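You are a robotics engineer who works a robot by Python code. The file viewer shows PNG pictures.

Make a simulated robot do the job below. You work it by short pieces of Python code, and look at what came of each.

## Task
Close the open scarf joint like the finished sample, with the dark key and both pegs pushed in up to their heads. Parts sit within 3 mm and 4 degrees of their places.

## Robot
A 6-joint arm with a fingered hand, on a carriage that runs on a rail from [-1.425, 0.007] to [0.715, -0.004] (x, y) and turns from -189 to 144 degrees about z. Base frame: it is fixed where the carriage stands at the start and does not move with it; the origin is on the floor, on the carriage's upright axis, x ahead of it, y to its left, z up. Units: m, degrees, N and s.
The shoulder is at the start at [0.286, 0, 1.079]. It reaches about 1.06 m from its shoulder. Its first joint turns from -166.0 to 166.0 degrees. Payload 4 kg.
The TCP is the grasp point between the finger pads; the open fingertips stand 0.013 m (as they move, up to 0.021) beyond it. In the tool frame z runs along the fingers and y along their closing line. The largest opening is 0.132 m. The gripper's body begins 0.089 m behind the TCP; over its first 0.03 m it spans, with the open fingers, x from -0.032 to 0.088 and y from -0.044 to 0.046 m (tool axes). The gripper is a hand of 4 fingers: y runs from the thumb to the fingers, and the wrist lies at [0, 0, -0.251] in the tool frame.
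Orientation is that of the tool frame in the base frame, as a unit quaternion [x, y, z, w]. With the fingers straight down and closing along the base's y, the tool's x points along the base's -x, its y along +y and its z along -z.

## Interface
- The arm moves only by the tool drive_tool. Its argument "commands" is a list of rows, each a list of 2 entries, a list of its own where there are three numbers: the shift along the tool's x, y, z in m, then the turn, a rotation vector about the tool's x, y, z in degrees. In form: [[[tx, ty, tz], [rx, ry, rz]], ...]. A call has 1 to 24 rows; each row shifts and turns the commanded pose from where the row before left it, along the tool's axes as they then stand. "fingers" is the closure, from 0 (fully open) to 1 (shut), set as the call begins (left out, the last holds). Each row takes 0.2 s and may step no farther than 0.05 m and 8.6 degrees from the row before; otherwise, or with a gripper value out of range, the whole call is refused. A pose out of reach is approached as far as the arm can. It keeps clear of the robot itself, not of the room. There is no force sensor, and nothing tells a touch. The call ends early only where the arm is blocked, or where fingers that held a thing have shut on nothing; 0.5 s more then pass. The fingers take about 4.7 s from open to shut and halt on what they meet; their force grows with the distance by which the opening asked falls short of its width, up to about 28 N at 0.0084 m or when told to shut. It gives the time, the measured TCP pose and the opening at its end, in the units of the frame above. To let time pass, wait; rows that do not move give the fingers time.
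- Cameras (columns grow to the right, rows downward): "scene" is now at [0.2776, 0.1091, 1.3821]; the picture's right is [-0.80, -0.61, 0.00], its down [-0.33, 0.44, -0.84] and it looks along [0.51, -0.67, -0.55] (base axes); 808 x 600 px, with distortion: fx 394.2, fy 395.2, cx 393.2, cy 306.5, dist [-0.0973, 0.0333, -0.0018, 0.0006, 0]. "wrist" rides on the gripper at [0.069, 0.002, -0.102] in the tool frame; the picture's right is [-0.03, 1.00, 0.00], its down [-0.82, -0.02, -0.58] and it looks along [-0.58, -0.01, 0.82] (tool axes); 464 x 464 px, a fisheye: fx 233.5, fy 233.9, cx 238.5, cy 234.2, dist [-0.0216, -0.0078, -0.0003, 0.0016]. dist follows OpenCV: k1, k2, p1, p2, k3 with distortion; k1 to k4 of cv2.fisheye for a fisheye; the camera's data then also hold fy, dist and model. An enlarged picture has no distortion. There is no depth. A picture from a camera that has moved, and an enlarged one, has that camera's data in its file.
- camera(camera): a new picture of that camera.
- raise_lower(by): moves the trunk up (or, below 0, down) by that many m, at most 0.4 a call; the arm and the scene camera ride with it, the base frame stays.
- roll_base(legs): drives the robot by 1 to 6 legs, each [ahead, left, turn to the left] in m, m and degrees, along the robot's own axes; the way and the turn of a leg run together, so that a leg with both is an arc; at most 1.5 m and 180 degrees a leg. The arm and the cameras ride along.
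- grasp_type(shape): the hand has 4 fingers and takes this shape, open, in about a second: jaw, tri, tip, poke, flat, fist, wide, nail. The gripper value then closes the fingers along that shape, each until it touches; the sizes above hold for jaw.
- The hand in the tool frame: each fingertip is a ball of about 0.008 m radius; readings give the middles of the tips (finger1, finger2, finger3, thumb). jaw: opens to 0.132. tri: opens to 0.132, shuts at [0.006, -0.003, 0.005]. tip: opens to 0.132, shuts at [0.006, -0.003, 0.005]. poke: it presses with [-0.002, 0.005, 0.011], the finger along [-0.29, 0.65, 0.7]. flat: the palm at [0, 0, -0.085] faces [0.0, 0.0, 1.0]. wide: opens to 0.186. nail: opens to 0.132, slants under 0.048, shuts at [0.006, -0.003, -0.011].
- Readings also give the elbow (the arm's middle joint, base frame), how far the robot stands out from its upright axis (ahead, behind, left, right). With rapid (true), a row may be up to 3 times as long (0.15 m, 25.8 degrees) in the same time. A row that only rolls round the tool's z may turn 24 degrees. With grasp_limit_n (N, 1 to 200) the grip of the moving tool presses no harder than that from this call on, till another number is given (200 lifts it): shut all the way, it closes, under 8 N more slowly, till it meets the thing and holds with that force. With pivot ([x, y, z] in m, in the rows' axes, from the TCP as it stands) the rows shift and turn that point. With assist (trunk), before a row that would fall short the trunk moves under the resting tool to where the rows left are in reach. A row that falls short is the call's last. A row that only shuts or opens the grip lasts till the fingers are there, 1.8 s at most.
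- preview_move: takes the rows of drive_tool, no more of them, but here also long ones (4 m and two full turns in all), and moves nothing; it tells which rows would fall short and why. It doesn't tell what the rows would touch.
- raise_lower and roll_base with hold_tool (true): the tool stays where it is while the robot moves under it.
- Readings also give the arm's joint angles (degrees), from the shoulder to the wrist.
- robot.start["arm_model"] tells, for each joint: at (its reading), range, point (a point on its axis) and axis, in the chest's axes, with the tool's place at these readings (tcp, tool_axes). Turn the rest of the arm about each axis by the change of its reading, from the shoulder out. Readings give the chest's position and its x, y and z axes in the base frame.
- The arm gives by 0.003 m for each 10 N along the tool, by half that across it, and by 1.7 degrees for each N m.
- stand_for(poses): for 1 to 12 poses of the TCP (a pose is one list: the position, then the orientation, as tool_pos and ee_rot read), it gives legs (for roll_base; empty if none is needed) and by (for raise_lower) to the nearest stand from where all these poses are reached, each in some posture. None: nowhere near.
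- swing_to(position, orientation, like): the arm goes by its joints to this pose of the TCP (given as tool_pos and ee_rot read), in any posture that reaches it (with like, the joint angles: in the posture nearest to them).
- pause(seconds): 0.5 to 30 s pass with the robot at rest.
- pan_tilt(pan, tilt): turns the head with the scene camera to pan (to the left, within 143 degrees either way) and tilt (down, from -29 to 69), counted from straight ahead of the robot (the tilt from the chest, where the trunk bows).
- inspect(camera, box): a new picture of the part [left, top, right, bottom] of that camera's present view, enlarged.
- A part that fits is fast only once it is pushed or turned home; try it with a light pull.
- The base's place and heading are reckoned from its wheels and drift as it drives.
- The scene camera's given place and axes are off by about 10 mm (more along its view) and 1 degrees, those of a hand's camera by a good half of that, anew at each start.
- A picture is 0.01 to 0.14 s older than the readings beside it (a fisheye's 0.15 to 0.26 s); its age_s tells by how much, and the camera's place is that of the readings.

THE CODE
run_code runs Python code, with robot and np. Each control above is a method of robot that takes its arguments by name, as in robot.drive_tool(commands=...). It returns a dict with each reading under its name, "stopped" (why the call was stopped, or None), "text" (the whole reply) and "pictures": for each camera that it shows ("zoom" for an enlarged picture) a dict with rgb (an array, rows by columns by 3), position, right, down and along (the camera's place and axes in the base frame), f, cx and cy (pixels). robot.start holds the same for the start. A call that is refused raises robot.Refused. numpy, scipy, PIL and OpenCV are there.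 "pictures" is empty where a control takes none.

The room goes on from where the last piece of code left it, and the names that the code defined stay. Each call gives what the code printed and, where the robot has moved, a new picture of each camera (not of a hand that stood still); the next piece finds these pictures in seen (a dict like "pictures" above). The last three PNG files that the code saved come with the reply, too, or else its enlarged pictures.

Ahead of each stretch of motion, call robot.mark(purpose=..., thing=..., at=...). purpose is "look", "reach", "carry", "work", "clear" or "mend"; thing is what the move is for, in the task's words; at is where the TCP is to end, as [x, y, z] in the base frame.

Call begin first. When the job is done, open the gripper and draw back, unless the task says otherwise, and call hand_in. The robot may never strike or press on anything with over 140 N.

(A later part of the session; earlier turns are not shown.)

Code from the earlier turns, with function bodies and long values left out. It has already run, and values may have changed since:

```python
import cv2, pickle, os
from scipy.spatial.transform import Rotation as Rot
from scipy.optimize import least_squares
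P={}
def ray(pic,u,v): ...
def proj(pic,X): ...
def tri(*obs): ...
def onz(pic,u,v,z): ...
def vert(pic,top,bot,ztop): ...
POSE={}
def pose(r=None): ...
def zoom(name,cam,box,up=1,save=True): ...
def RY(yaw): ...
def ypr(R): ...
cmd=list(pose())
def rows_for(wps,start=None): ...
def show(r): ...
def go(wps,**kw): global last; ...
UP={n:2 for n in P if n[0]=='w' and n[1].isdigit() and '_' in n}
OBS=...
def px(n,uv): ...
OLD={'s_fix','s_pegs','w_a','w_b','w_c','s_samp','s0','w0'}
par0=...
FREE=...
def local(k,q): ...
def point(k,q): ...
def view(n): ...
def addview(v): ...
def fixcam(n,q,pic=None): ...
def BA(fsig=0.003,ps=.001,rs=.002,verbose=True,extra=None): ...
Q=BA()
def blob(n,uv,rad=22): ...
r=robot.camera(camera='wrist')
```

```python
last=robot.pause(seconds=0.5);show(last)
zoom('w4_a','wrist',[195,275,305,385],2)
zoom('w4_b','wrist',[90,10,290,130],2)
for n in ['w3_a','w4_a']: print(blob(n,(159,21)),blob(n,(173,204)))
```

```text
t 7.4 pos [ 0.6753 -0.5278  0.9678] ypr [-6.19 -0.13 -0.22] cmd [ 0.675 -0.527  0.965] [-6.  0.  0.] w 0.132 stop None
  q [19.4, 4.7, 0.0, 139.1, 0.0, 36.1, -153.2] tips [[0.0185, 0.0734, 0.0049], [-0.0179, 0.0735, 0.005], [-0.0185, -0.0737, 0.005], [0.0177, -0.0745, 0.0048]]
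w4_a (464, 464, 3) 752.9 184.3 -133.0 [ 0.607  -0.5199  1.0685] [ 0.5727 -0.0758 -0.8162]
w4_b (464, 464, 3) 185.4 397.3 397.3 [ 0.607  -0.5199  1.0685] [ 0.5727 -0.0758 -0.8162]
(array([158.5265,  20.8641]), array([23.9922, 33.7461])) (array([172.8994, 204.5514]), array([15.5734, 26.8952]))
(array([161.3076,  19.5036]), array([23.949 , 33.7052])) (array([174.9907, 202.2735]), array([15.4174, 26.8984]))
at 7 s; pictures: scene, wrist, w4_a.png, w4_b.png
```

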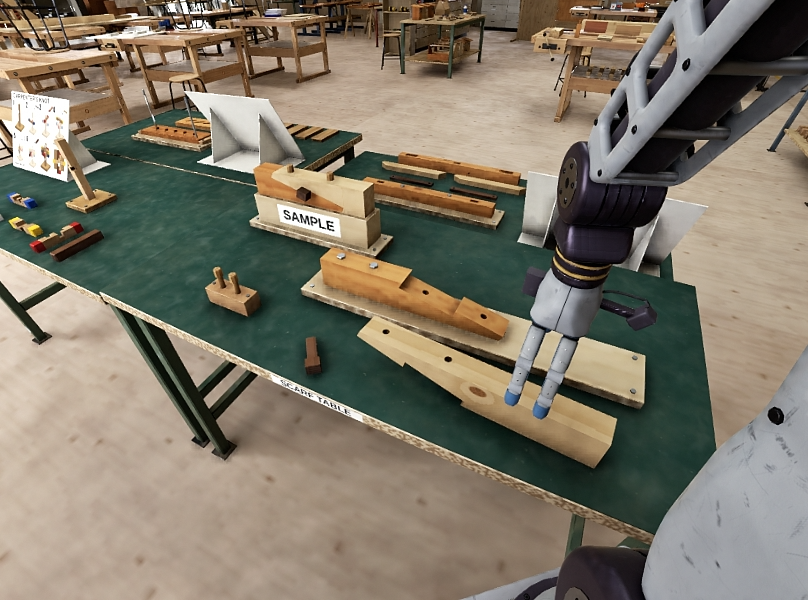

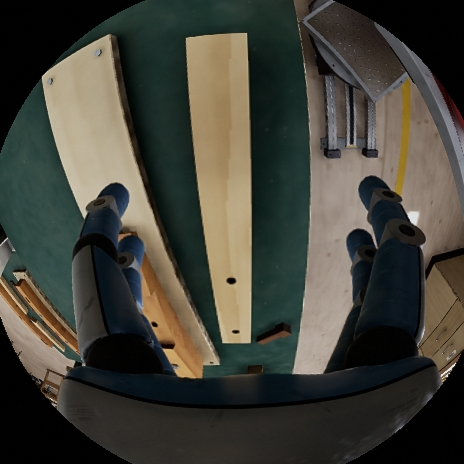

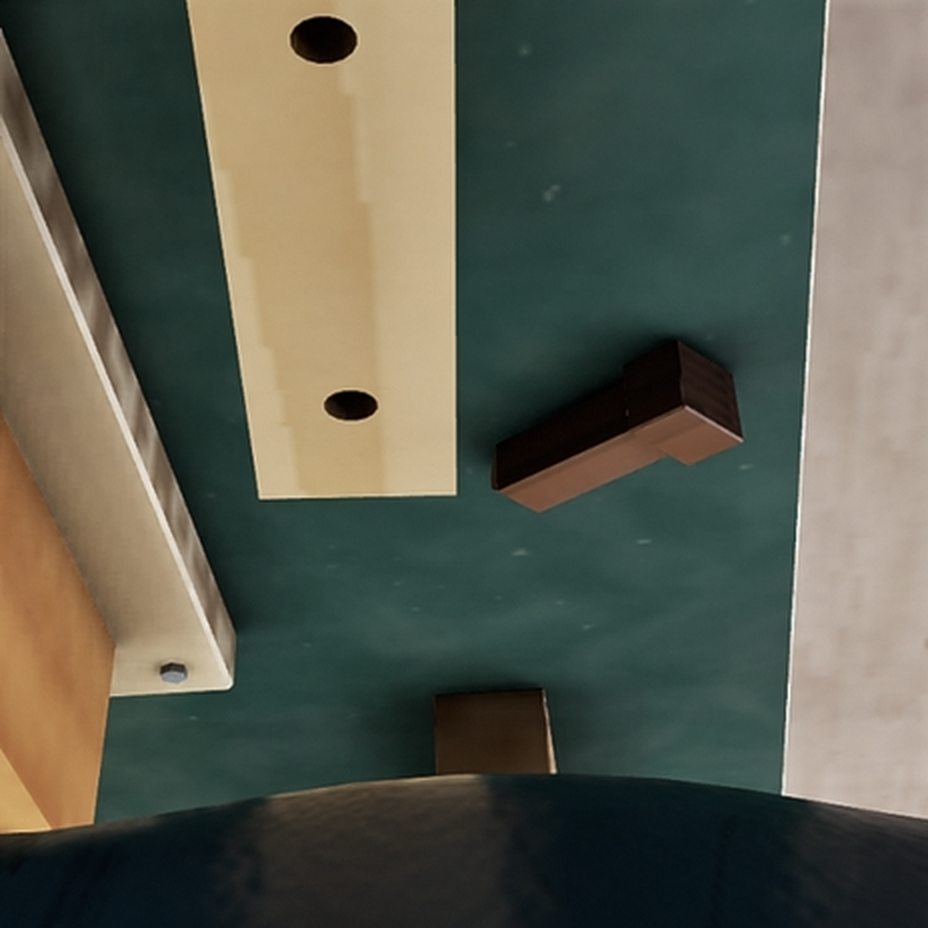

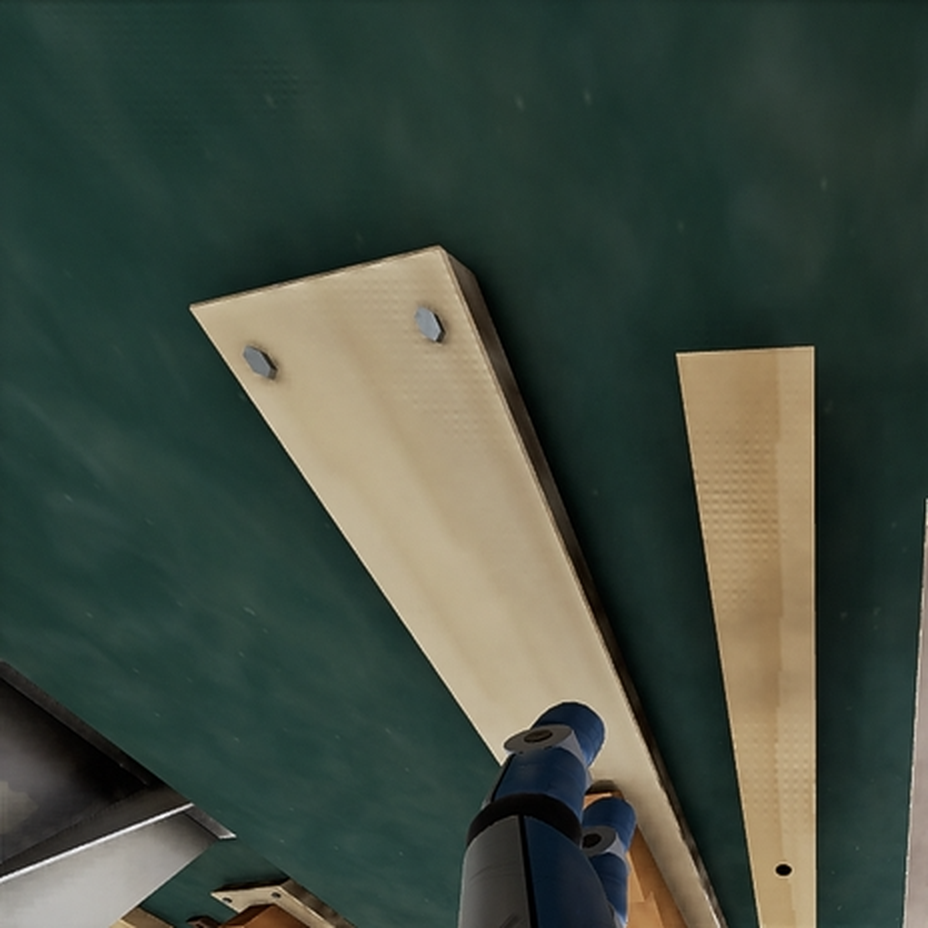

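```python
UP.update(w4_a=2,w4_b=2)
OBS['w4_a']=dict(L_h2=(323.1,39.5),L_h1=(350.5,405),L_Ff=(258,499),L_Fn=(456,495),bolt1=(173.5,674.5))
OBS['w4_b']=dict(bolt2=(428.5,324),bolt3=(258.5,362),L_Ef=(676,353),L_En=(814,346),L_h2=(783.5,869.5))
addview('w4')
# nominal camera mount in the tool frame, averaged over the readings
ns=['w0','w1','w2','w3','w4_a']
CT=np.mean([POSE[n][1].inv().apply(P[n]['position']-POSE[n][0]) for n in ns[:4]],0)
def camR(z): return Rot.from_matrix(np.stack([z['right'],z['down'],z['along']],1))
CR=Rot.concatenate([POSE[n][1].inv()*camR(P[n]) for n in ns]).mean()
print(CT,CR.as_matrix().T)
def toolfrom(z):
    R=camR(z)*CR.inv();return z['position']-R.apply(CT),R
TIPS0=np.array(robot.start['fingertips'])
LOOSE={'w2','w3'}
def extra(q):
    out=[]
    p,R=toolfrom(P['w3_c']);T=p+R.apply(TIPS0)
    side=[];top=[]
    for n,i,u,sg,v in [('w3_c',3,621,1,206),('w3_c',2,761,1,628),('w3_d',0,280,-1,208),('w3_d',1,166,-1,609)]:
        z=fixcam('wx',q,P[n]);d=T[i]-z['position'];c=np.array([d@z['right'],d@z['down'],d@z['along']])
        a=((u+.5)/2-.5-z['cx'])/z['f'];b=((v+.5)/2-.5-z['cy'])/z['f']
        side.append(sg*(a*c[2]-c[0])/np.hypot(1,a));top.append(-(b*c[2]-c[1])/np.hypot(1,b))
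    side=np.array(side);top=np.array(top)
    out+=list((side-side.mean())/.0006)+[(side.mean()-.009)/.0015]+list((top-top.mean())/.0006)+[(top.mean()-.0095)/.0015]
    uv=proj(fixcam('s3_a',q),T[:2])-np.array([[449,447],[279,369]])
    out+=list(uv.ravel()/8)
    extra.info=(side,top,uv)
    return out
def BA(fsig=0.0005,ps=.0005,rs=.0015,verbose=True):
    keys=list(par0)
    def res(x,det=False):
        q=dict(zip(keys,x));out=[];D=[]
        for n,o in OBS.items():
            z=fixcam(n,q);uv=proj(z,np.array([point(k,q) for k in o]))-np.array([px(n,v) for v in o.values()])
            out+=list(uv.ravel()/(0.4 if n[0]=='w' else 0.7));D+=[(n,k,e.round(1).tolist()) for k,e in zip(o,uv)]
        for i in range(3): out+=[q['wr%d'%i]/.01,q['wt%d'%i]/.006,q['sr%d'%i]/.017,q['st%d'%i]/.012]
        out+=[q['ox']/.01,q['oy']/.004,q['oa']/.02,q['wf']/fsig,q['sf']/fsig]
        out+=[q[k]/(ps if int(k[-1])<3 else rs)/(6 if k.split('#')[0] in LOOSE else 1) for k in keys if '#' in k]
        out+=list(extra(q))
        return D if det else np.array(out)
    s=least_squares(res,[Q.get(k,par0[k]) for k in keys],x_scale=.01)
    sd=np.sqrt(np.diag(np.linalg.pinv(s.jac.T@s.jac)))
    if verbose:
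        print('rms',np.sqrt(np.mean(s.fun**2)))
        print('; '.join('%s %.4f±%.4f'%t for t in zip(keys,s.x,sd) if '_' not in t[0]))
        print([d for d in res(s.x,True) if np.abs(d[2]).max()>1.2]);print(extra.info)
    return dict(zip(keys,s.x))
Q=BA()
```

```text
[ 0.069   0.0013 -0.1017] [[-0.0239  0.9997 -0.0003]
 [-0.8168 -0.0197 -0.5767]
 [-0.5765 -0.0136  0.817 ]]
rms 0.6877820620568245
wr0 0.0057±0.0010; wr1 -0.0021±0.0018; wr2 0.0086±0.0022; wt0 -0.0037±0.0004; wt1 0.0035±0.0010; wt2 -0.0001±0.0013; sr0 0.0104±0.0011; sr1 -0.0235±0.0023; sr2 -0.0055±0.0017; st0 -0.0026±0.0011; st1 -0.0058±0.0013; st2 0.0013±0.0016; ox -0.0001±0.0011; oy -0.0003±0.0010; oa 0.0002±0.0011; wf -0.0001±0.0005; sf 0.0001±0.0005; z0 0.7988±0.0014; tb 0.0201±0.0002; W 0.0501±0.0001; H 0.0697±0.0002; Fx 0.8625±0.0015; Fy -0.7151±0.0009; Fa -0.0048±0.0026; Lx 0.8808±0.0013; Ly -0.5681±0.0008; La -0.1041±0.0025; Fuh 0.0621±0.0002; Fwh1 0.0077±0.0002; Fwh2 -0.0086±0.0002; FuA 0.1039±0.0003; FuB 0.1101±0.0003; FwB 0.0209±0.0002; FuC -0.0077±0.0003; FwC -0.0099±0.0003; FuD -0.0117±0.0002; FwD 0.0050±0.0002; FuT -0.1100±0.0003; FwT -0.0216±0.0002; FuF -0.1037±0.0003; FuE 0.2999±0.0008; Luh 0.0620±0.0002; LuA 0.1040±0.0003; LuB 0.1068±0.0003; LwB 0.0203±0.0004; LuC -0.0072±0.0002; LwC -0.0100±0.0003; LuD -0.0113±0.0003; LwD 0.0051±0.0003; LuT -0.1098±0.0003; LwT -0.0210±0.0002; LuF -0.1031±0.0003; LuE 0.3303±0.0008; w0#0 -0.0002±0.0005; w0#1 0.0000±0.0005; w0#2 -0.0005±0.0004; w0#3 0.0003±0.0012; w0#4 -0.0009±0.0010; w0#5 0.0010±0.0011; w1#0 -0.0001±0.0005; w1#1 -0.0004±0.0005; w1#2 0.0001±0.0004; w1#3 0.0013±0.0011; w1#4 -0.0001±0.0011; w1#5 -0.0006±0.0010; w2#0 -0.0052±0.0004; w2#1 0.0026±0.0006; w2#2 0.0030±0.0005; w2#3 -0.0024±0.0016; w2#4 0.0030±0.0011; w2#5 -0.0134±0.0010; w3#0 0.0010±0.0005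; w3#1 -0.0003±0.0006; w3#2 0.0004±0.0004; w3#3 0.0064±0.0018; w3#4 0.0014±0.0011; w3#5 -0.0014±0.0010; s0#0 0.0002±0.0005; s0#1 -0.0000±0.0005; s0#2 -0.0002±0.0005; s0#3 -0.0001±0.0006; s0#4 0.0005±0.0006; s0#5 -0.0002±0.0010; w4#0 0.0002±0.0004; w4#1 0.0002±0.0004; w4#2 0.0004±0.0004; w4#3 -0.0010±0.0012; w4#4 0.0000±0.0010; w4#5 -0.0008±0.0010
[('s1_a', 'F_An', [0.9, 1.5]), ('s_fix', 'F_Tn', [-0.0, -1.3]), ('s_fix', 'F_Fn', [-1.8, 1.2])]
(array([0.0092, 0.0087, 0.0091, 0.0089]), array([0.0092, 0.0088, 0.0083, 0.0083]), array([[ 4.1669, -3.3322],
       [ 5.619 , -1.4605]]))
at 7 s; pictures: none, as the robot has not moved
```

```python
poly=np.array([(-.33,.035),(.104,.035),(.11,.021),(.0115,-.005),(.0075,.01),(-.11,-.021),(-.104,-.035),(-.33,-.035)])
x,y=poly.T;x1,y1=np.roll(x,-1),np.roll(y,-1);c=x*y1-x1*y;A=c.sum()/2;print(A,((x+x1)*c).sum()/6/A,((y+y1)*c).sum()/6/A)
ug=-0.157
G=np.array([Q['Lx']+ug*np.cos(Q['La']),Q['Ly']+ug*np.sin(Q['La']),0.842]);print(G)
print(toolfrom(P['w4_a'])[0],ypr(toolfrom(P['w4_a'])[1]))
robot.mark(purpose='reach',thing='loose half of the scarf joint',at=G.tolist())
Rg=RY(np.degrees(Q['La']))
r=go([(G+[-.004,.002,.058],Rg,.035),(G,Rg,.02)],fingers=0.35)
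def settle(name):
    global last
    last=robot.pause(seconds=0.5)
    P[name]=robot.camera(camera='wrist')['pictures']['wrist'];POSE[name]=pose()
    p,R=toolfrom(P[name]);print('settled',p,ypr(R).round(2),'| read',last['tool_pos'],ypr(pose()[1]).round(2),'w',last['gripper_width'],last['fingertips'])
settle('w5')
```

```text
-0.022948250000000003 -0.15403466495266524 0.0052179795844999105
[ 0.7246 -0.5518  0.842 ]
[ 0.6756 -0.5287  0.9669] [-6.0736 -0.0729 -0.0868]
t 9.0 pos [ 0.7263 -0.5528  0.845 ] ypr [-6.19 -0.01 -0.11] cmd [ 0.7246 -0.5518  0.842 ] [-5.96  0.    0.  ] w 0.0824 stop None
  q [13.4, 25.9, 0.0, 136.7, 0.0, 17.3, -147.2] tips [[0.0179, 0.0496, 0.0047], [-0.0181, 0.0497, 0.0048], [-0.0184, -0.0501, 0.0053], [0.0183, -0.0507, 0.0048]]
settled [ 0.7269 -0.5528  0.8435] [-6.17 -0.13 -0.08] | read [0.7262, -0.5527, 0.8452] [-6.19 -0.13 -0.22] w 0.0831 [[0.0179, 0.0496, 0.0047], [-0.0181, 0.0497, 0.0048], [-0.0184, -0.0501, 0.0053], [0.0183, -0.0507, 0.0048]]
at 9 s; pictures: scene, wrist
```

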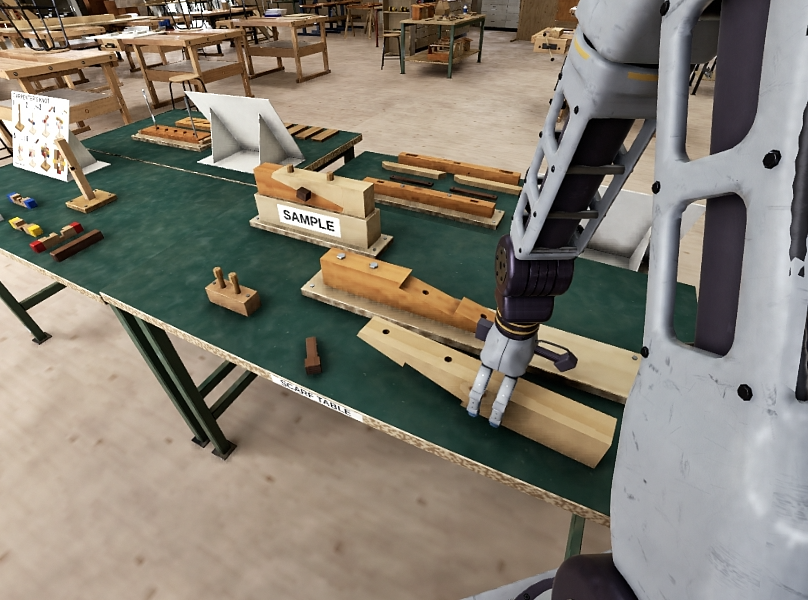

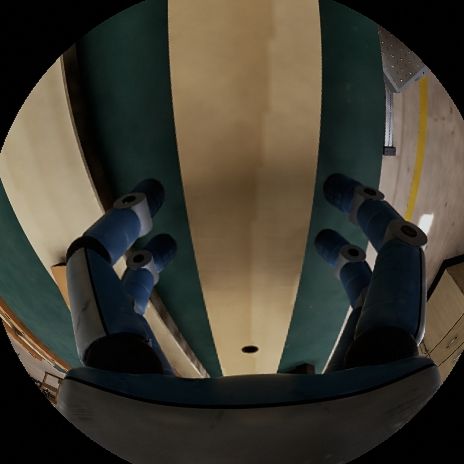

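```python
print(proj(fixcam('w5',Q),point('L_h2',Q)))
zoom('w5_a','wrist',[205,300,290,385],save=False);print(proj(fixcam('w5_a',Q),point('L_h2',Q)));b=blob('w5_a',proj(fixcam('w5_a',Q),point('L_h2',Q))[0],55);print(b)
def grip(f,n=1,**kw):
    global last
    last=robot.drive_tool(commands=[[[0,0,0],[0,0,0]]]*n,fingers=f,**kw);show(last)
    if last['stopped']:print(last['text'])
grip(1.0)
settle('w6')
zoom('w6_a','wrist',[205,300,290,385],save=False);print(blob('w6_a',b[0],55))
```

```text
[[249.8016 350.3851]]
w5_a (464, 464, 3) 945.8 186.5 -274.5 [ 0.6582 -0.5439  0.945 ] [ 0.5735 -0.0768 -0.8156]
[[236.8562 242.2955]]
(array([238.1955, 237.4494]), array([39.7347, 77.7893]))
t 12.5 pos [ 0.7261 -0.5523  0.8445] ypr [-6.19 -0.01 -0.11] cmd [ 0.7246 -0.5518  0.842 ] [-5.96  0.    0.  ] w 0.0444 stop None
  q [13.4, 25.9, 0.0, 136.8, 0.0, 17.2, -147.2] tips [[0.0185, 0.0302, 0.0046], [-0.0184, 0.0303, 0.0047], [-0.0179, -0.0287, 0.0048], [0.0179, -0.0283, 0.0046]]
settled [ 0.7261 -0.5519  0.843 ] [-6.11 -0.16  0.01] | read [0.7261, -0.5523, 0.8445] [-6.19 -0.01 -0.11] w 0.0444 [[0.0185, 0.0302, 0.0046], [-0.0184, 0.0303, 0.0047], [-0.0179, -0.0287, 0.0048], [0.0179, -0.0283, 0.0046]]
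w6_a (464, 464, 3) 945.8 186.5 -274.5 [ 0.6574 -0.5432  0.9445] [ 0.5741 -0.0749 -0.8154]
(array([235.4032, 242.28  ]), array([39.7141, 77.9594]))
at 13 s; pictures: scene, wrist, 049_zoom.png, 053_zoom.png
```

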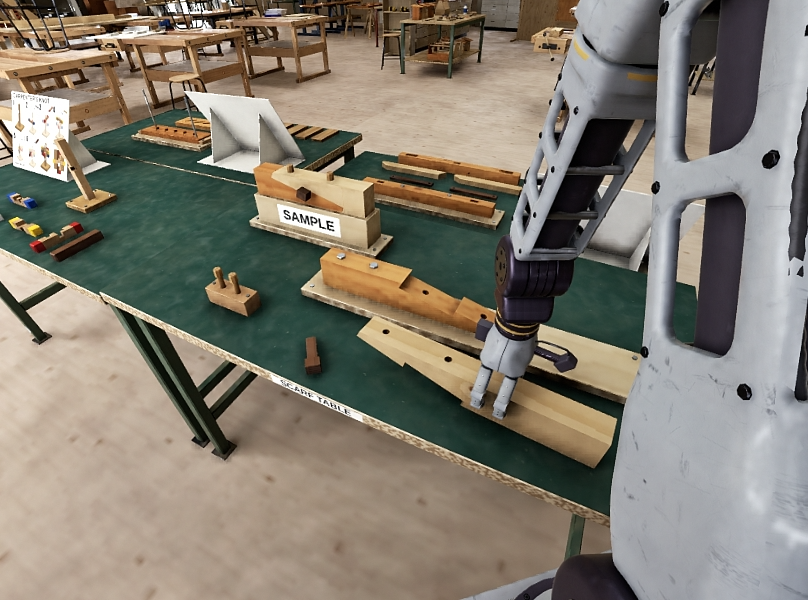

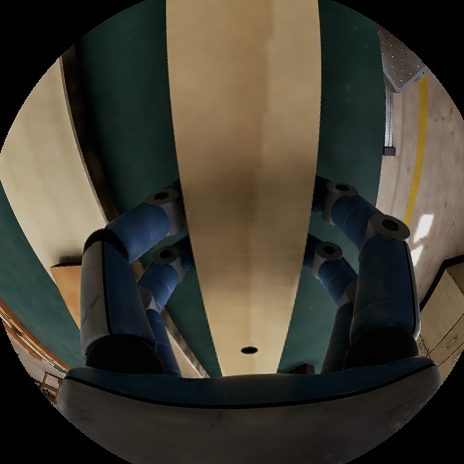

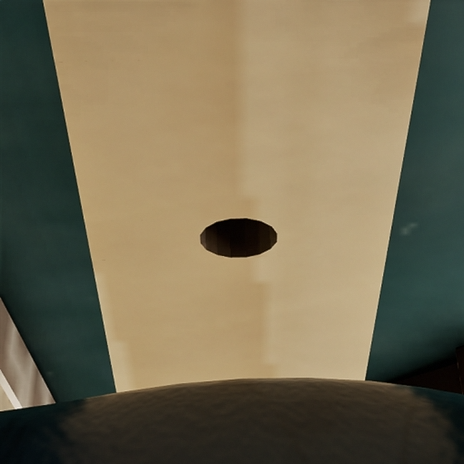

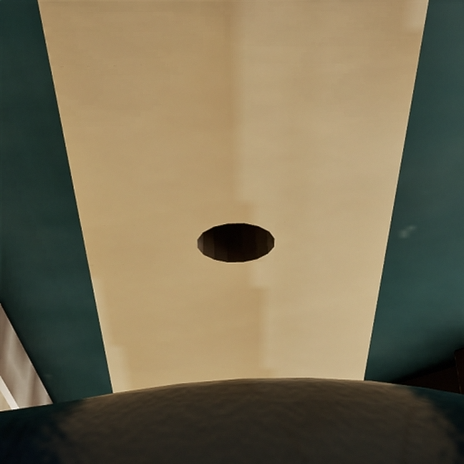

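```python
def FJ(u,v=0,w=0):
    a=Q['Fa'];return np.array([Q['Fx']+u*np.cos(a)-v*np.sin(a),Q['Fy']+u*np.sin(a)+v*np.cos(a),Q['z0']+Q['tb']+Q['H']/2+w])
Rf=RY(np.degrees(Q['Fa']))
T=FJ(ug-.013);T[2]=0.862
robot.mark(purpose='carry',thing='loose half of the scarf joint',at=T.tolist())
r=go([(G+[0,0,.015],Rg,.008),(G+[-.003,-.012,.05],Rg,.02),(T+[.004,.02,.04],Rf,.028),(T+[0,0,.03],Rf,.012)])
settle('w7')
zoom('w7_a','wrist',[205,300,290,385],save=False);print(blob('w7_a',b[0],55))
zoom('s7_a','scene',[392,245,532,350])
zoom('s7_b','scene',[520,290,660,395])
```

```text
t 15.6 pos [ 0.6929 -0.7145  0.8941] ypr [-0.23 -0.23  0.34] cmd [ 0.6925 -0.7143  0.892 ] [-0.27  0.    0.  ] w 0.0444 stop None
  q [25.1, 31.2, 0.0, 111.7, 0.5, 37.4, -165.0] tips [[0.0185, 0.0302, 0.0046], [-0.0184, 0.0303, 0.0047], [-0.0179, -0.0287, 0.0048], [0.0179, -0.0283, 0.0046]]
settled [ 0.695  -0.7148  0.8938] [-0.37 -0.35  0.12] | read [0.693, -0.7142, 0.8941] [-0.23 -0.23  0.23] w 0.0444 [[0.0185, 0.0302, 0.0046], [-0.0184, 0.0303, 0.0047], [-0.0179, -0.0287, 0.0048], [0.0179, -0.0283, 0.0046]]
w7_a (464, 464, 3) 945.8 186.5 -274.5 [ 0.6254 -0.7132  0.995 ] [ 0.5814 -0.0156 -0.8134]
(array([235.3099, 242.4795]), array([39.8957, 77.9366]))
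s7_a (603, 808, 3) 2238.6 8.3 352.4 [ 0.6993 -0.1308  1.3668] [ 0.3152 -0.6725 -0.6697]
s7_b (603, 808, 3) 2110.3 -685.1 97.9 [ 0.6993 -0.1308  1.3668] [ 0.3152 -0.6725 -0.6697]
at 16 s; pictures: scene, wrist, s7_a.png, s7_b.png
```

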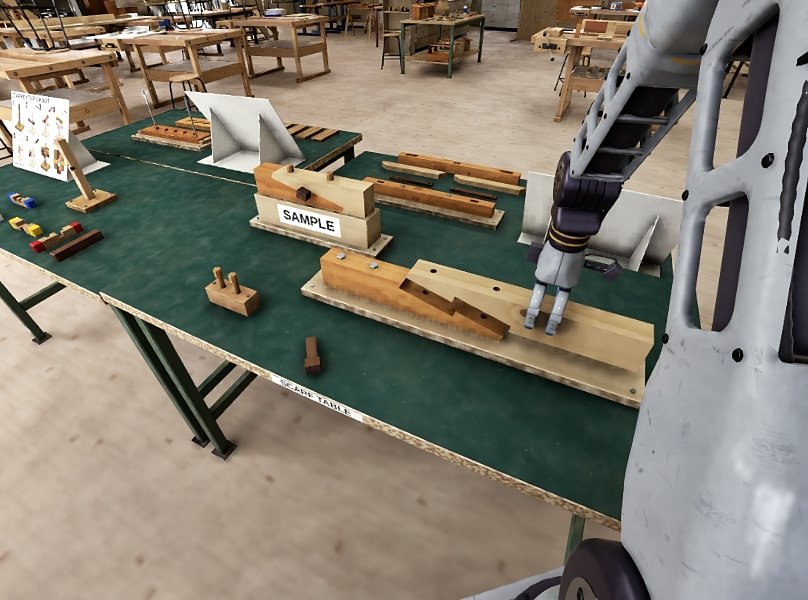

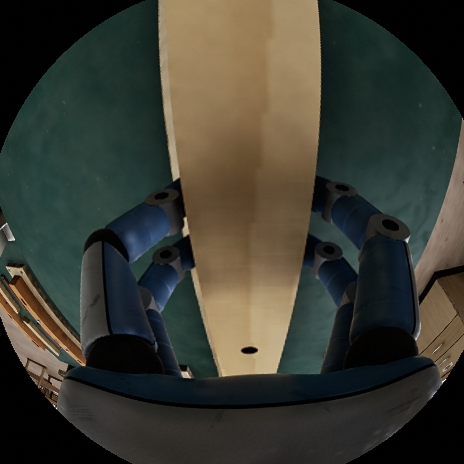

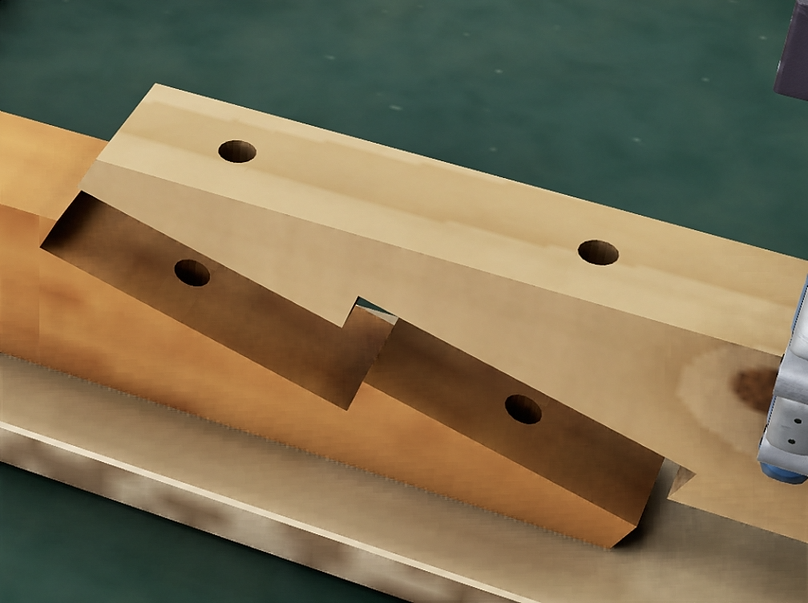

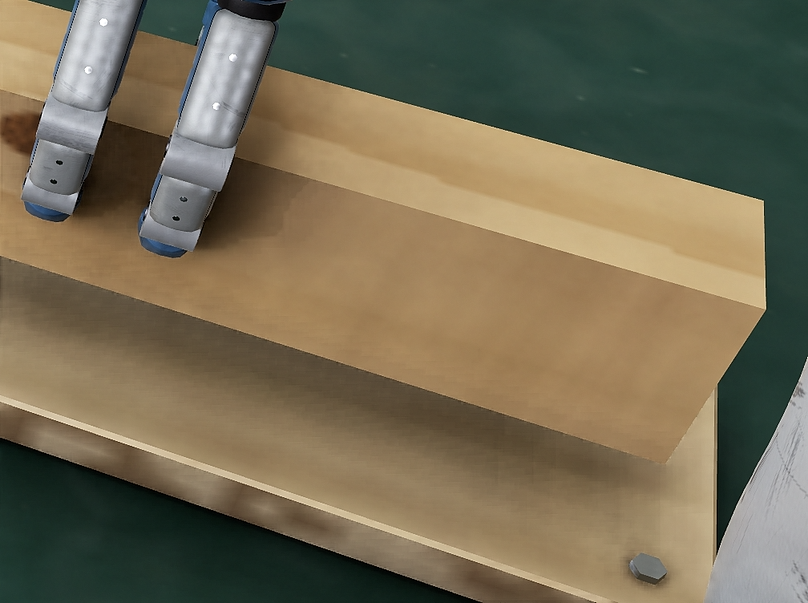

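```python
def sc(n):
    z=dict(P[n]);z.update({k:P['s1_a'][k] for k in ('position','right','down','along')});return fixcam('sx',Q,z)
def wc(n): return fixcam('wx',Q,P[n])
def cam(n): return sc(n) if n[0]=='s' else wc(n)
def toF(X):
    return Rot.from_euler('z',-Q['Fa']).apply(X-FJ(0))
def fitL(obs,free=(0,1,2,3,4,5)):
    def full(x):
        y=np.zeros(6);y[list(free)]=x;return y
    def res(x):
        y=full(x);R=Rot.from_rotvec(y[3:]);out=[]
        for n,o in obs.items():
            for k,uv in o.items():
                if k[0]=='L': out+=list(proj(cam(n),FJ(*(R.apply(local(k,Q))+y[:3])))[0]-px(n,uv))
        return np.array(out)
    s=least_squares(res,np.zeros(len(free)),x_scale=.01);y=full(s.x)
    sd=full(np.sqrt(np.diag(np.linalg.inv(s.jac.T@s.jac)))*.7)
    print('mm',(y[:3]*1e3).round(2),'±',(sd[:3]*1e3).round(2),'deg',np.degrees(y[3:]).round(2),'±',np.degrees(sd[3:]).round(2),'res',s.fun.round(1))
    for n,o in obs.items():
        print([(k,(proj(cam(n),point(k,Q))[0]-px(n,uv)).round(1).tolist()) for k,uv in o.items() if k[0]!='L'])
    return y
o7={'s7_a':dict(L_Ff=(156,83),L_Fn=(96,159),L_Tn=(81,190),L_h1=(237.5,151.5),L_h2=(598.5,252.5),L_Dn=(342,327),L_Cn=(358,296),L_An=(667,498),F_h1=(192,272.5),F_h2=(523,409),F_Tn=(637,526),F_Fn=(612,549),F_Bn=(40,246)),
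's7_b':dict(L_Ef=(764,201),L_En=(766,309),L_Ebn=(665,463),bolt2=(648,567))}
fitL(o7)
```

```text
mm [-13.9   -0.65  29.98] ± [0.1  0.34 0.27] deg [ 0.08  0.06 -0.23] ± [0.22 0.1  0.12] res [ 0.8  0.8  0.4  0.9 -2.9 -2.5  0.2  0.4 -0.7 -0.1  0.8  0.3  0.6  0.2  1.5 -0.3 -0.1 -0.8 -0.9  0.3  0.4  0.7]
[('F_h1', [-0.5, -0.1]), ('F_h2', [0.1, -0.0]), ('F_Tn', [-1.3, 0.6]), ('F_Fn', [-1.7, -0.8]), ('F_Bn', [0.2, 0.4])]
[('bolt2', [0.3, -0.9])]
at 16 s; pictures: none, as the robot has not moved
```

```python
Rf2=RY(np.degrees(Q['Fa'])+0.2)
robot.mark(purpose='carry',thing='loose half of the scarf joint',at=(T+[.014,0,0]).tolist())
r=go([(T+[0,0,.006],Rf2,.008),(T+[.002,0,.0006],Rf2,.003),(T+[.010,0,.0003],Rf2,.003)])
settle('w8')
zoom('w8_a','wrist',[205,300,290,385],save=False);print(blob('w8_a',b[0],55))
zoom('s8_a','scene',[392,245,532,350])
zoom('s8_b','scene',[520,300,660,405])
```

```text
t 18.0 pos [ 0.7034 -0.7145  0.8637] ypr [-0.23 -0.23  0.23] cmd [ 0.7025 -0.7143  0.8623] [-0.07  0.    0.  ] w 0.0444 stop None
  q [24.0, 34.3, 0.0, 111.8, 0.4, 34.0, -163.8] tips [[0.0185, 0.0302, 0.0046], [-0.0184, 0.0303, 0.0047], [-0.0179, -0.0287, 0.0048], [0.0179, -0.0283, 0.0046]]
settled [ 0.7034 -0.7135  0.864 ] [-0.37 -0.31  0.23] | read [0.7033, -0.7145, 0.8638] [-0.23 -0.23  0.23] w 0.0444 [[0.0185, 0.0302, 0.0046], [-0.0184, 0.0303, 0.0047], [-0.0179, -0.0287, 0.0048], [0.0179, -0.0283, 0.0046]]
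w8_a (464, 464, 3) 945.8 186.5 -274.5 [ 0.6339 -0.7121  0.9653] [ 0.5808 -0.0139 -0.8139]
(array([235.3736, 242.364 ]), array([39.7573, 77.9191]))
s8_a (603, 808, 3) 2238.6 8.3 352.4 [ 0.6993 -0.1308  1.3668] [ 0.3152 -0.6725 -0.6697]
s8_b (603, 808, 3) 2106.7 -683.9 42.5 [ 0.6993 -0.1308  1.3668] [ 0.3152 -0.6725 -0.6697]
at 19 s; pictures: scene, wrist, s8_a.png, s8_b.png
```

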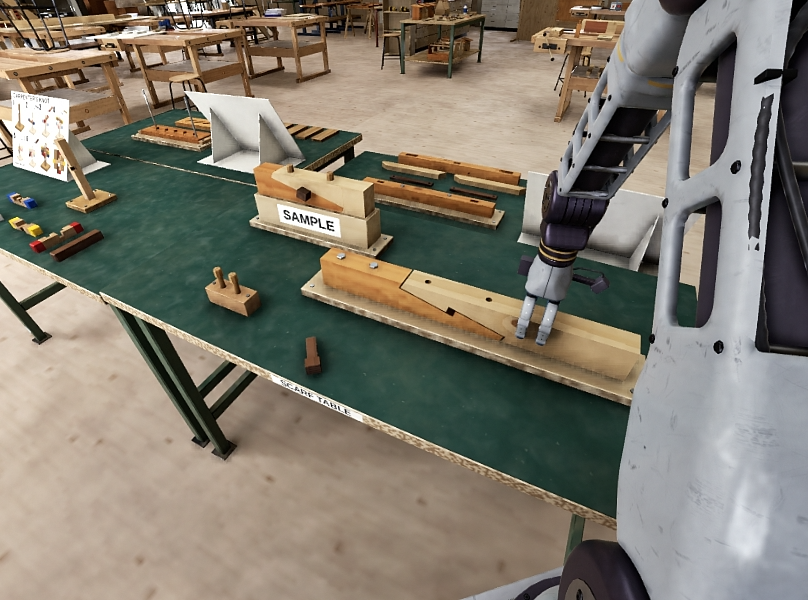

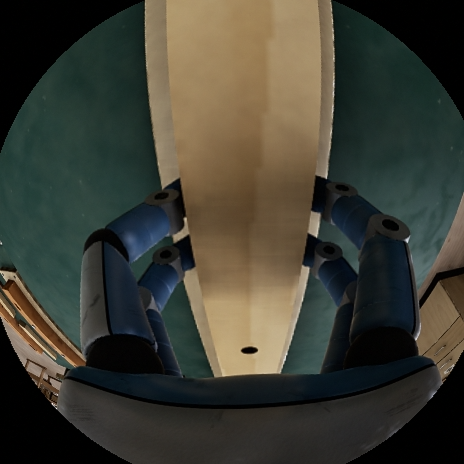

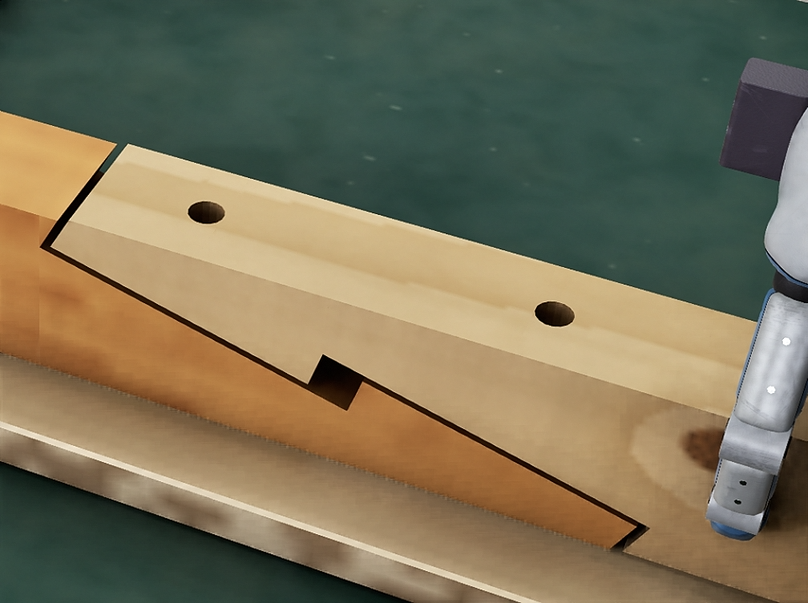

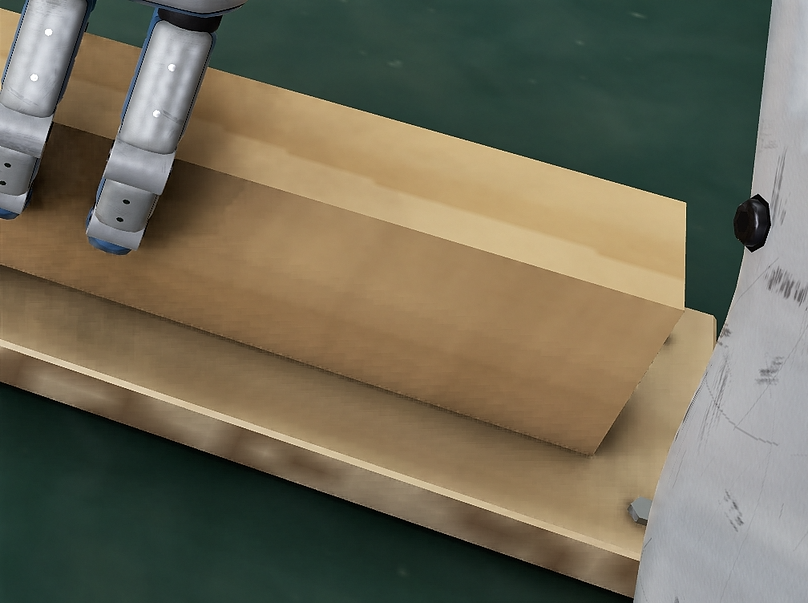

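```python
o8={'s8_a':dict(L_Ff=(128,144),L_Fn=(70,220),L_Tn=(50,247),L_h1=(206,212.5),L_h2=(554.5,314),L_Dn=(307,385),L_Cn=(323,354),L_An=(624,551),F_Af=(116,145),F_An=(56,219),F_Tn=(637,526),F_Fn=(612,549),F_Bn=(40,246)),
's8_b':dict(L_Ef=(686,203),L_En=(685,309),L_Ebn=(594,455))}
fitL(o8);fitL(o8,(0,1,5))
```

```text
mm [-4.32  1.03  1.7 ] ± [0.1  0.35 0.29] deg [ 0.66 -0.16  0.11] ± [0.23 0.1  0.12] res [-0.2  0.5 -1.4  0.3  0.8 -0.6  0.2  0.2  0.2 -0.2  1.  -0.9  0.2  0.5 -0.5  0.4  0.3 -0.9  0.1  0.2 -0.6  0.6]
[('F_Af', [-0.2, -1.5]), ('F_An', [0.1, 1.1]), ('F_Tn', [-1.3, 0.6]), ('F_Fn', [-1.7, -0.8]), ('F_Bn', [0.2, 0.4])]
[]
mm [-4.1  -1.03  0.  ] ± [0.07 0.12 0.  ] deg [ 0.   0.  -0.1] ± [0.   0.   0.03] res [ 1.4  1.1  0.   1.8  2.6  0.6  1.2  1.2 -0.2  0.5  2.  -0.6  0.8  1.1 -0.3 -0.4 -1.1 -1.  -2.8  1.  -2.5 -0.4]
[('F_Af', [-0.2, -1.5]), ('F_An', [0.1, 1.1]), ('F_Tn', [-1.3, 0.6]), ('F_Fn', [-1.7, -0.8]), ('F_Bn', [0.2, 0.4])]
[]
at 19 s; pictures: none, as the robot has not moved
```

```python
print([toF(point(k,Q)) for k in ('bolt1','bolt2','bolt3')])
zoom('w8_b','wrist',[135,10,345,220],2)
zoom('w8_c','wrist',[185,260,310,385],2)
from scipy.ndimage import map_coordinates,gaussian_filter1d
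from scipy.signal import find_peaks
def edges_row(n,v,h=6):
    g=P[n]['rgb'].astype(float)[v-1:v+2].mean(0);d=np.linalg.norm(gaussian_filter1d(g,1.0,axis=0,order=1),axis=1)
    pk,_=find_peaks(d,height=h);return [(i+.5*(d[i-1]-d[i+1])/(d[i-1]-2*d[i]+d[i+1]),d[i]) for i in pk]
ztop=FJ(0,0,.035)[2];zb=FJ(0,0,-.035)[2]
for n,vs in (('w8_b',(60,150,250,330)),('w8_c',(130,200,300,380))):
    for v in vs:
        print(n,v,[(round(u,1),int(s),round(toF(onz(wc(n),u,v,ztop))[1]*1e3,1),round(toF(onz(wc(n),u,v,zb))[1]*1e3,1)) for u,s in edges_row(n,v) if abs(toF(onz(wc(n),u,v,zb))[1])<.07])
```

```text
[array([ 0.3206,  0.0414, -0.0335]), array([-0.3502,  0.0422, -0.033 ]), array([-0.3503, -0.0421, -0.0332])]
w8_b (464, 464, 3) 271.0 227.5 480.2 [ 0.6339 -0.7121  0.9653] [ 0.5808 -0.0139 -0.8139]
w8_c (464, 464, 3) 675.2 197.8 -74.9 [ 0.6339 -0.7121  0.9653] [ 0.5808 -0.0139 -0.8139]
w8_b 60 [(np.float64(43.7), 70, np.float64(-31.2), np.float64(-57.4)), (np.float64(46.8), 11, np.float64(-30.7), np.float64(-56.4)), (np.float64(89.2), 29, np.float64(-23.6), np.float64(-42.9)), (np.float64(382.1), 37, np.float64(26.1), np.float64(51.0)), (np.float64(408.7), 20, np.float64(30.7), np.float64(59.6)), (np.float64(411.6), 81, np.float64(31.2), np.float64(60.5))]
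w8_b 150 [(np.float64(66.0), 71, np.float64(-31.2), np.float64(-57.4)), (np.float64(106.3), 16, np.float64(-23.6), np.float64(-42.9)), (np.float64(366.7), 30, np.float64(26.2), np.float64(51.1)), (np.float64(389.8), 21, np.float64(30.6), np.float64(59.5)), (np.float64(392.8), 86, np.float64(31.2), np.float64(60.5))]
w8_b 250 [(np.float64(90.7), 52, np.float64(-31.3), np.float64(-57.5)), (np.float64(125.6), 13, np.float64(-23.5), np.float64(-42.9)), (np.float64(349.7), 24, np.float64(26.2), np.float64(51.2)), (np.float64(369.0), 14, np.float64(30.5), np.float64(59.3)), (np.float64(371.8), 76, np.float64(31.1), np.float64(60.5))]
w8_b 330 [(np.float64(110.3), 56, np.float64(-31.3), np.float64(-57.6)), (np.float64(140.9), 10, np.float64(-23.6), np.float64(-42.9)), (np.float64(335.9), 17, np.float64(26.2), np.float64(51.2)), (np.float64(352.2), 23, np.float64(30.4), np.float64(59.1)), (np.float64(355.0), 93, np.float64(31.1), np.float64(60.5))]
w8_c 130 [(np.float64(49.4), 68, np.float64(-31.4), np.float64(-57.8)), (np.float64(92.9), 17, np.float64(-23.6), np.float64(-43.0)), (np.float64(368.9), 8, np.float64(26.5), np.float64(51.7)), (np.float64(390.9), 26, np.float64(30.5), np.float64(59.2)), (np.float64(394.0), 111, np.float64(31.0), np.float64(60.3))]
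w8_c 200 [(np.float64(66.8), 78, np.float64(-31.5), np.float64(-57.8)), (np.float64(69.8), 11, np.float64(-30.9), np.float64(-56.7)), (np.float64(106.1), 33, np.float64(-23.6), np.float64(-43.0)), (np.float64(356.9), 18, np.float64(26.5), np.float64(51.8)), (np.float64(372.9), 9, np.float64(29.7), np.float64(57.8)), (np.float64(376.2), 17, np.float64(30.4), np.float64(59.1)), (np.float64(379.3), 105, np.float64(31.0), np.float64(60.3))]
w8_c 300 [(np.float64(91.3), 64, np.float64(-31.6), np.float64(-58.0)), (np.float64(125.3), 30, np.float64(-23.6), np.float64(-43.1)), (np.float64(207.5), 59, np.float64(-4.5), np.float64(-6.8)), (np.float64(217.1), 8, np.float64(-2.2), np.float64(-2.5)), (np.float64(257.1), 75, np.float64(7.2), np.float64(15.2)), (np.float64(340.0), 24, np.float64(26.7), np.float64(52.0)), (np.float64(355.9), 39, np.float64(30.4), np.float64(59.1)), (np.float64(358.4), 112, np.float64(31.0), np.float64(60.2))]
w8_c 380 [(np.float64(111.1), 77, np.float64(-31.6), np.float64(-58.2)), (np.float64(140.7), 45, np.float64(-23.6), np.float64(-43.1)), (np.float64(326.1), 25, np.float64(26.7), np.float64(52.2)), (np.float64(338.9), 35, np.float64(30.2), np.float64(58.8)), (np.float64(341.8), 113, np.float64(31.0), np.float64(60.2))]
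at 19 s; pictures: w8_b.png, w8_c.png
```

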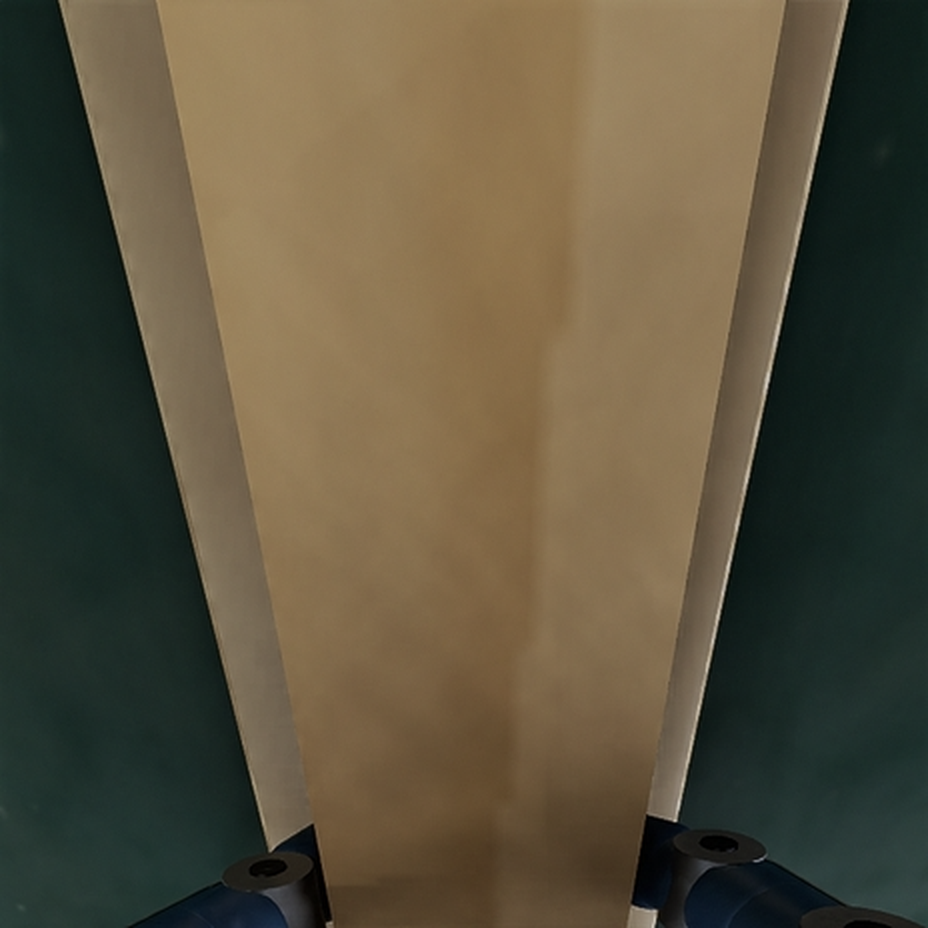

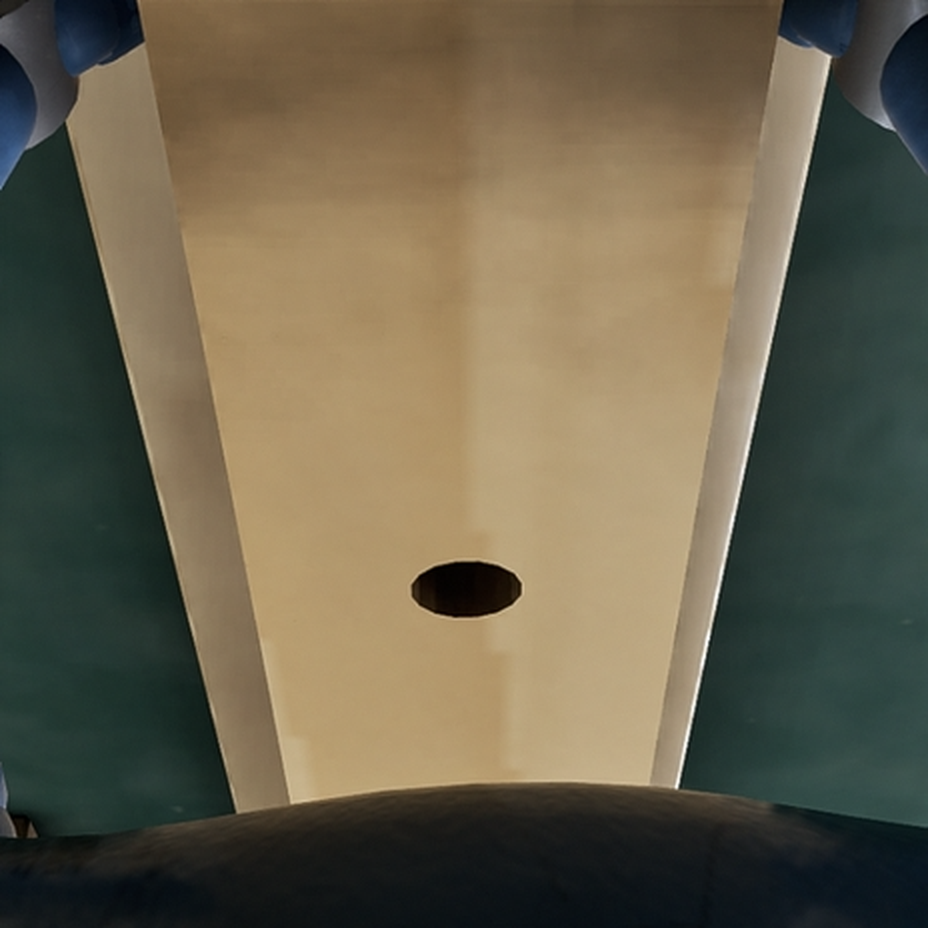

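```python
Rf3=Rot.from_euler('x',-0.3,degrees=True)*Rot.from_euler('y',0.1,degrees=True)*RY(np.degrees(Q['Fa'])+0.07)
c0=cmd[0].copy()
robot.mark(purpose='work',thing='loose half of the scarf joint',at=(c0+[.0045,-.0004,-.0015]).tolist())
r=go([(c0+[.002,-.0004,-.001],Rf3,.003),(c0+[.0065,-.0004,-.0017],Rf3,.0016)])
settle('w9')
zoom('w9_b','wrist',[135,10,345,220],save=False)
zoom('w9_c','wrist',[185,260,310,385],save=False)
def centres(nb,nc):
  for n,vs in ((nb,(60,250,330)),(nc,(130,200,380))):
    for v in vs:
        E=edges_row(n,v);a=[toF(onz(wc(n),u,v,ztop)) for u,s in E];bb=[toF(onz(wc(n),u,v,zb)) for u,s in E if s>45]
        a=[p for p in a if .021<abs(p[1])<.0285];bb=[p for p in bb if .052<abs(p[1])<.066]
        print(n,v,'beam',len(a),(np.mean(a,0)*1e3).round(2)[:2],'board',len(bb),(np.mean(bb,0)*1e3).round(2)[:2])
centres('w9_b','w9_c')
zoom('s9_a','scene',[392,245,532,350])
zoom('s9_b','scene',[520,300,660,405])
```

```text
t 19.5 pos [ 0.7077 -0.7149  0.863 ] ypr [-0.34  0.11 -0.34] cmd [ 0.709  -0.7147  0.8606] [-0.2  0.1 -0.3] w 0.0443 stop None
  q [23.3, 34.5, 0.0, 111.9, -0.3, 33.4, -162.6] tips [[0.0185, 0.0302, 0.0046], [-0.0184, 0.0303, 0.0047], [-0.0179, -0.0287, 0.0048], [0.0177, -0.0284, 0.0041]]
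settled [ 0.7072 -0.7131  0.8634] [-0.35  0.15 -0.23] | read [0.7077, -0.7148, 0.863] [-0.34  0.11 -0.34] w 0.0443 [[0.0185, 0.0302, 0.0046], [-0.0184, 0.0303, 0.0047], [-0.0179, -0.0287, 0.0048], [0.019, -0.0285, 0.0059]]
w9_b (464, 464, 3) 271.0 227.5 480.2 [ 0.6385 -0.711   0.9652] [ 0.5743 -0.0203 -0.8184]
w9_c (464, 464, 3) 675.2 197.8 -74.9 [ 0.6385 -0.711   0.9652] [ 0.5743 -0.0203 -0.8184]
w9_b 60 beam 2 [-253.7     1.68] board 2 [-282.59    2.29]
w9_b 250 beam 2 [-228.96    1.69] board 2 [-235.81    2.23]
w9_b 330 beam 1 [-212.51   26.54] board 2 [-206.27    2.19]
w9_c 130 beam 2 [-121.99    1.72] board 2 [-33.52   1.98]
w9_c 200 beam 2 [-100.69    1.75] board 2 [6.77 1.94]
w9_c 380 beam 2 [-19.48   1.8 ] board 2 [160.34   1.72]
s9_a (603, 808, 3) 2238.6 8.3 352.4 [ 0.699  -0.1307  1.3669] [ 0.3152 -0.6726 -0.6695]
s9_b (603, 808, 3) 2106.7 -683.9 42.5 [ 0.699  -0.1307  1.3669] [ 0.3152 -0.6726 -0.6695]
at 20 s; pictures: scene, wrist, s9_a.png, s9_b.png
```

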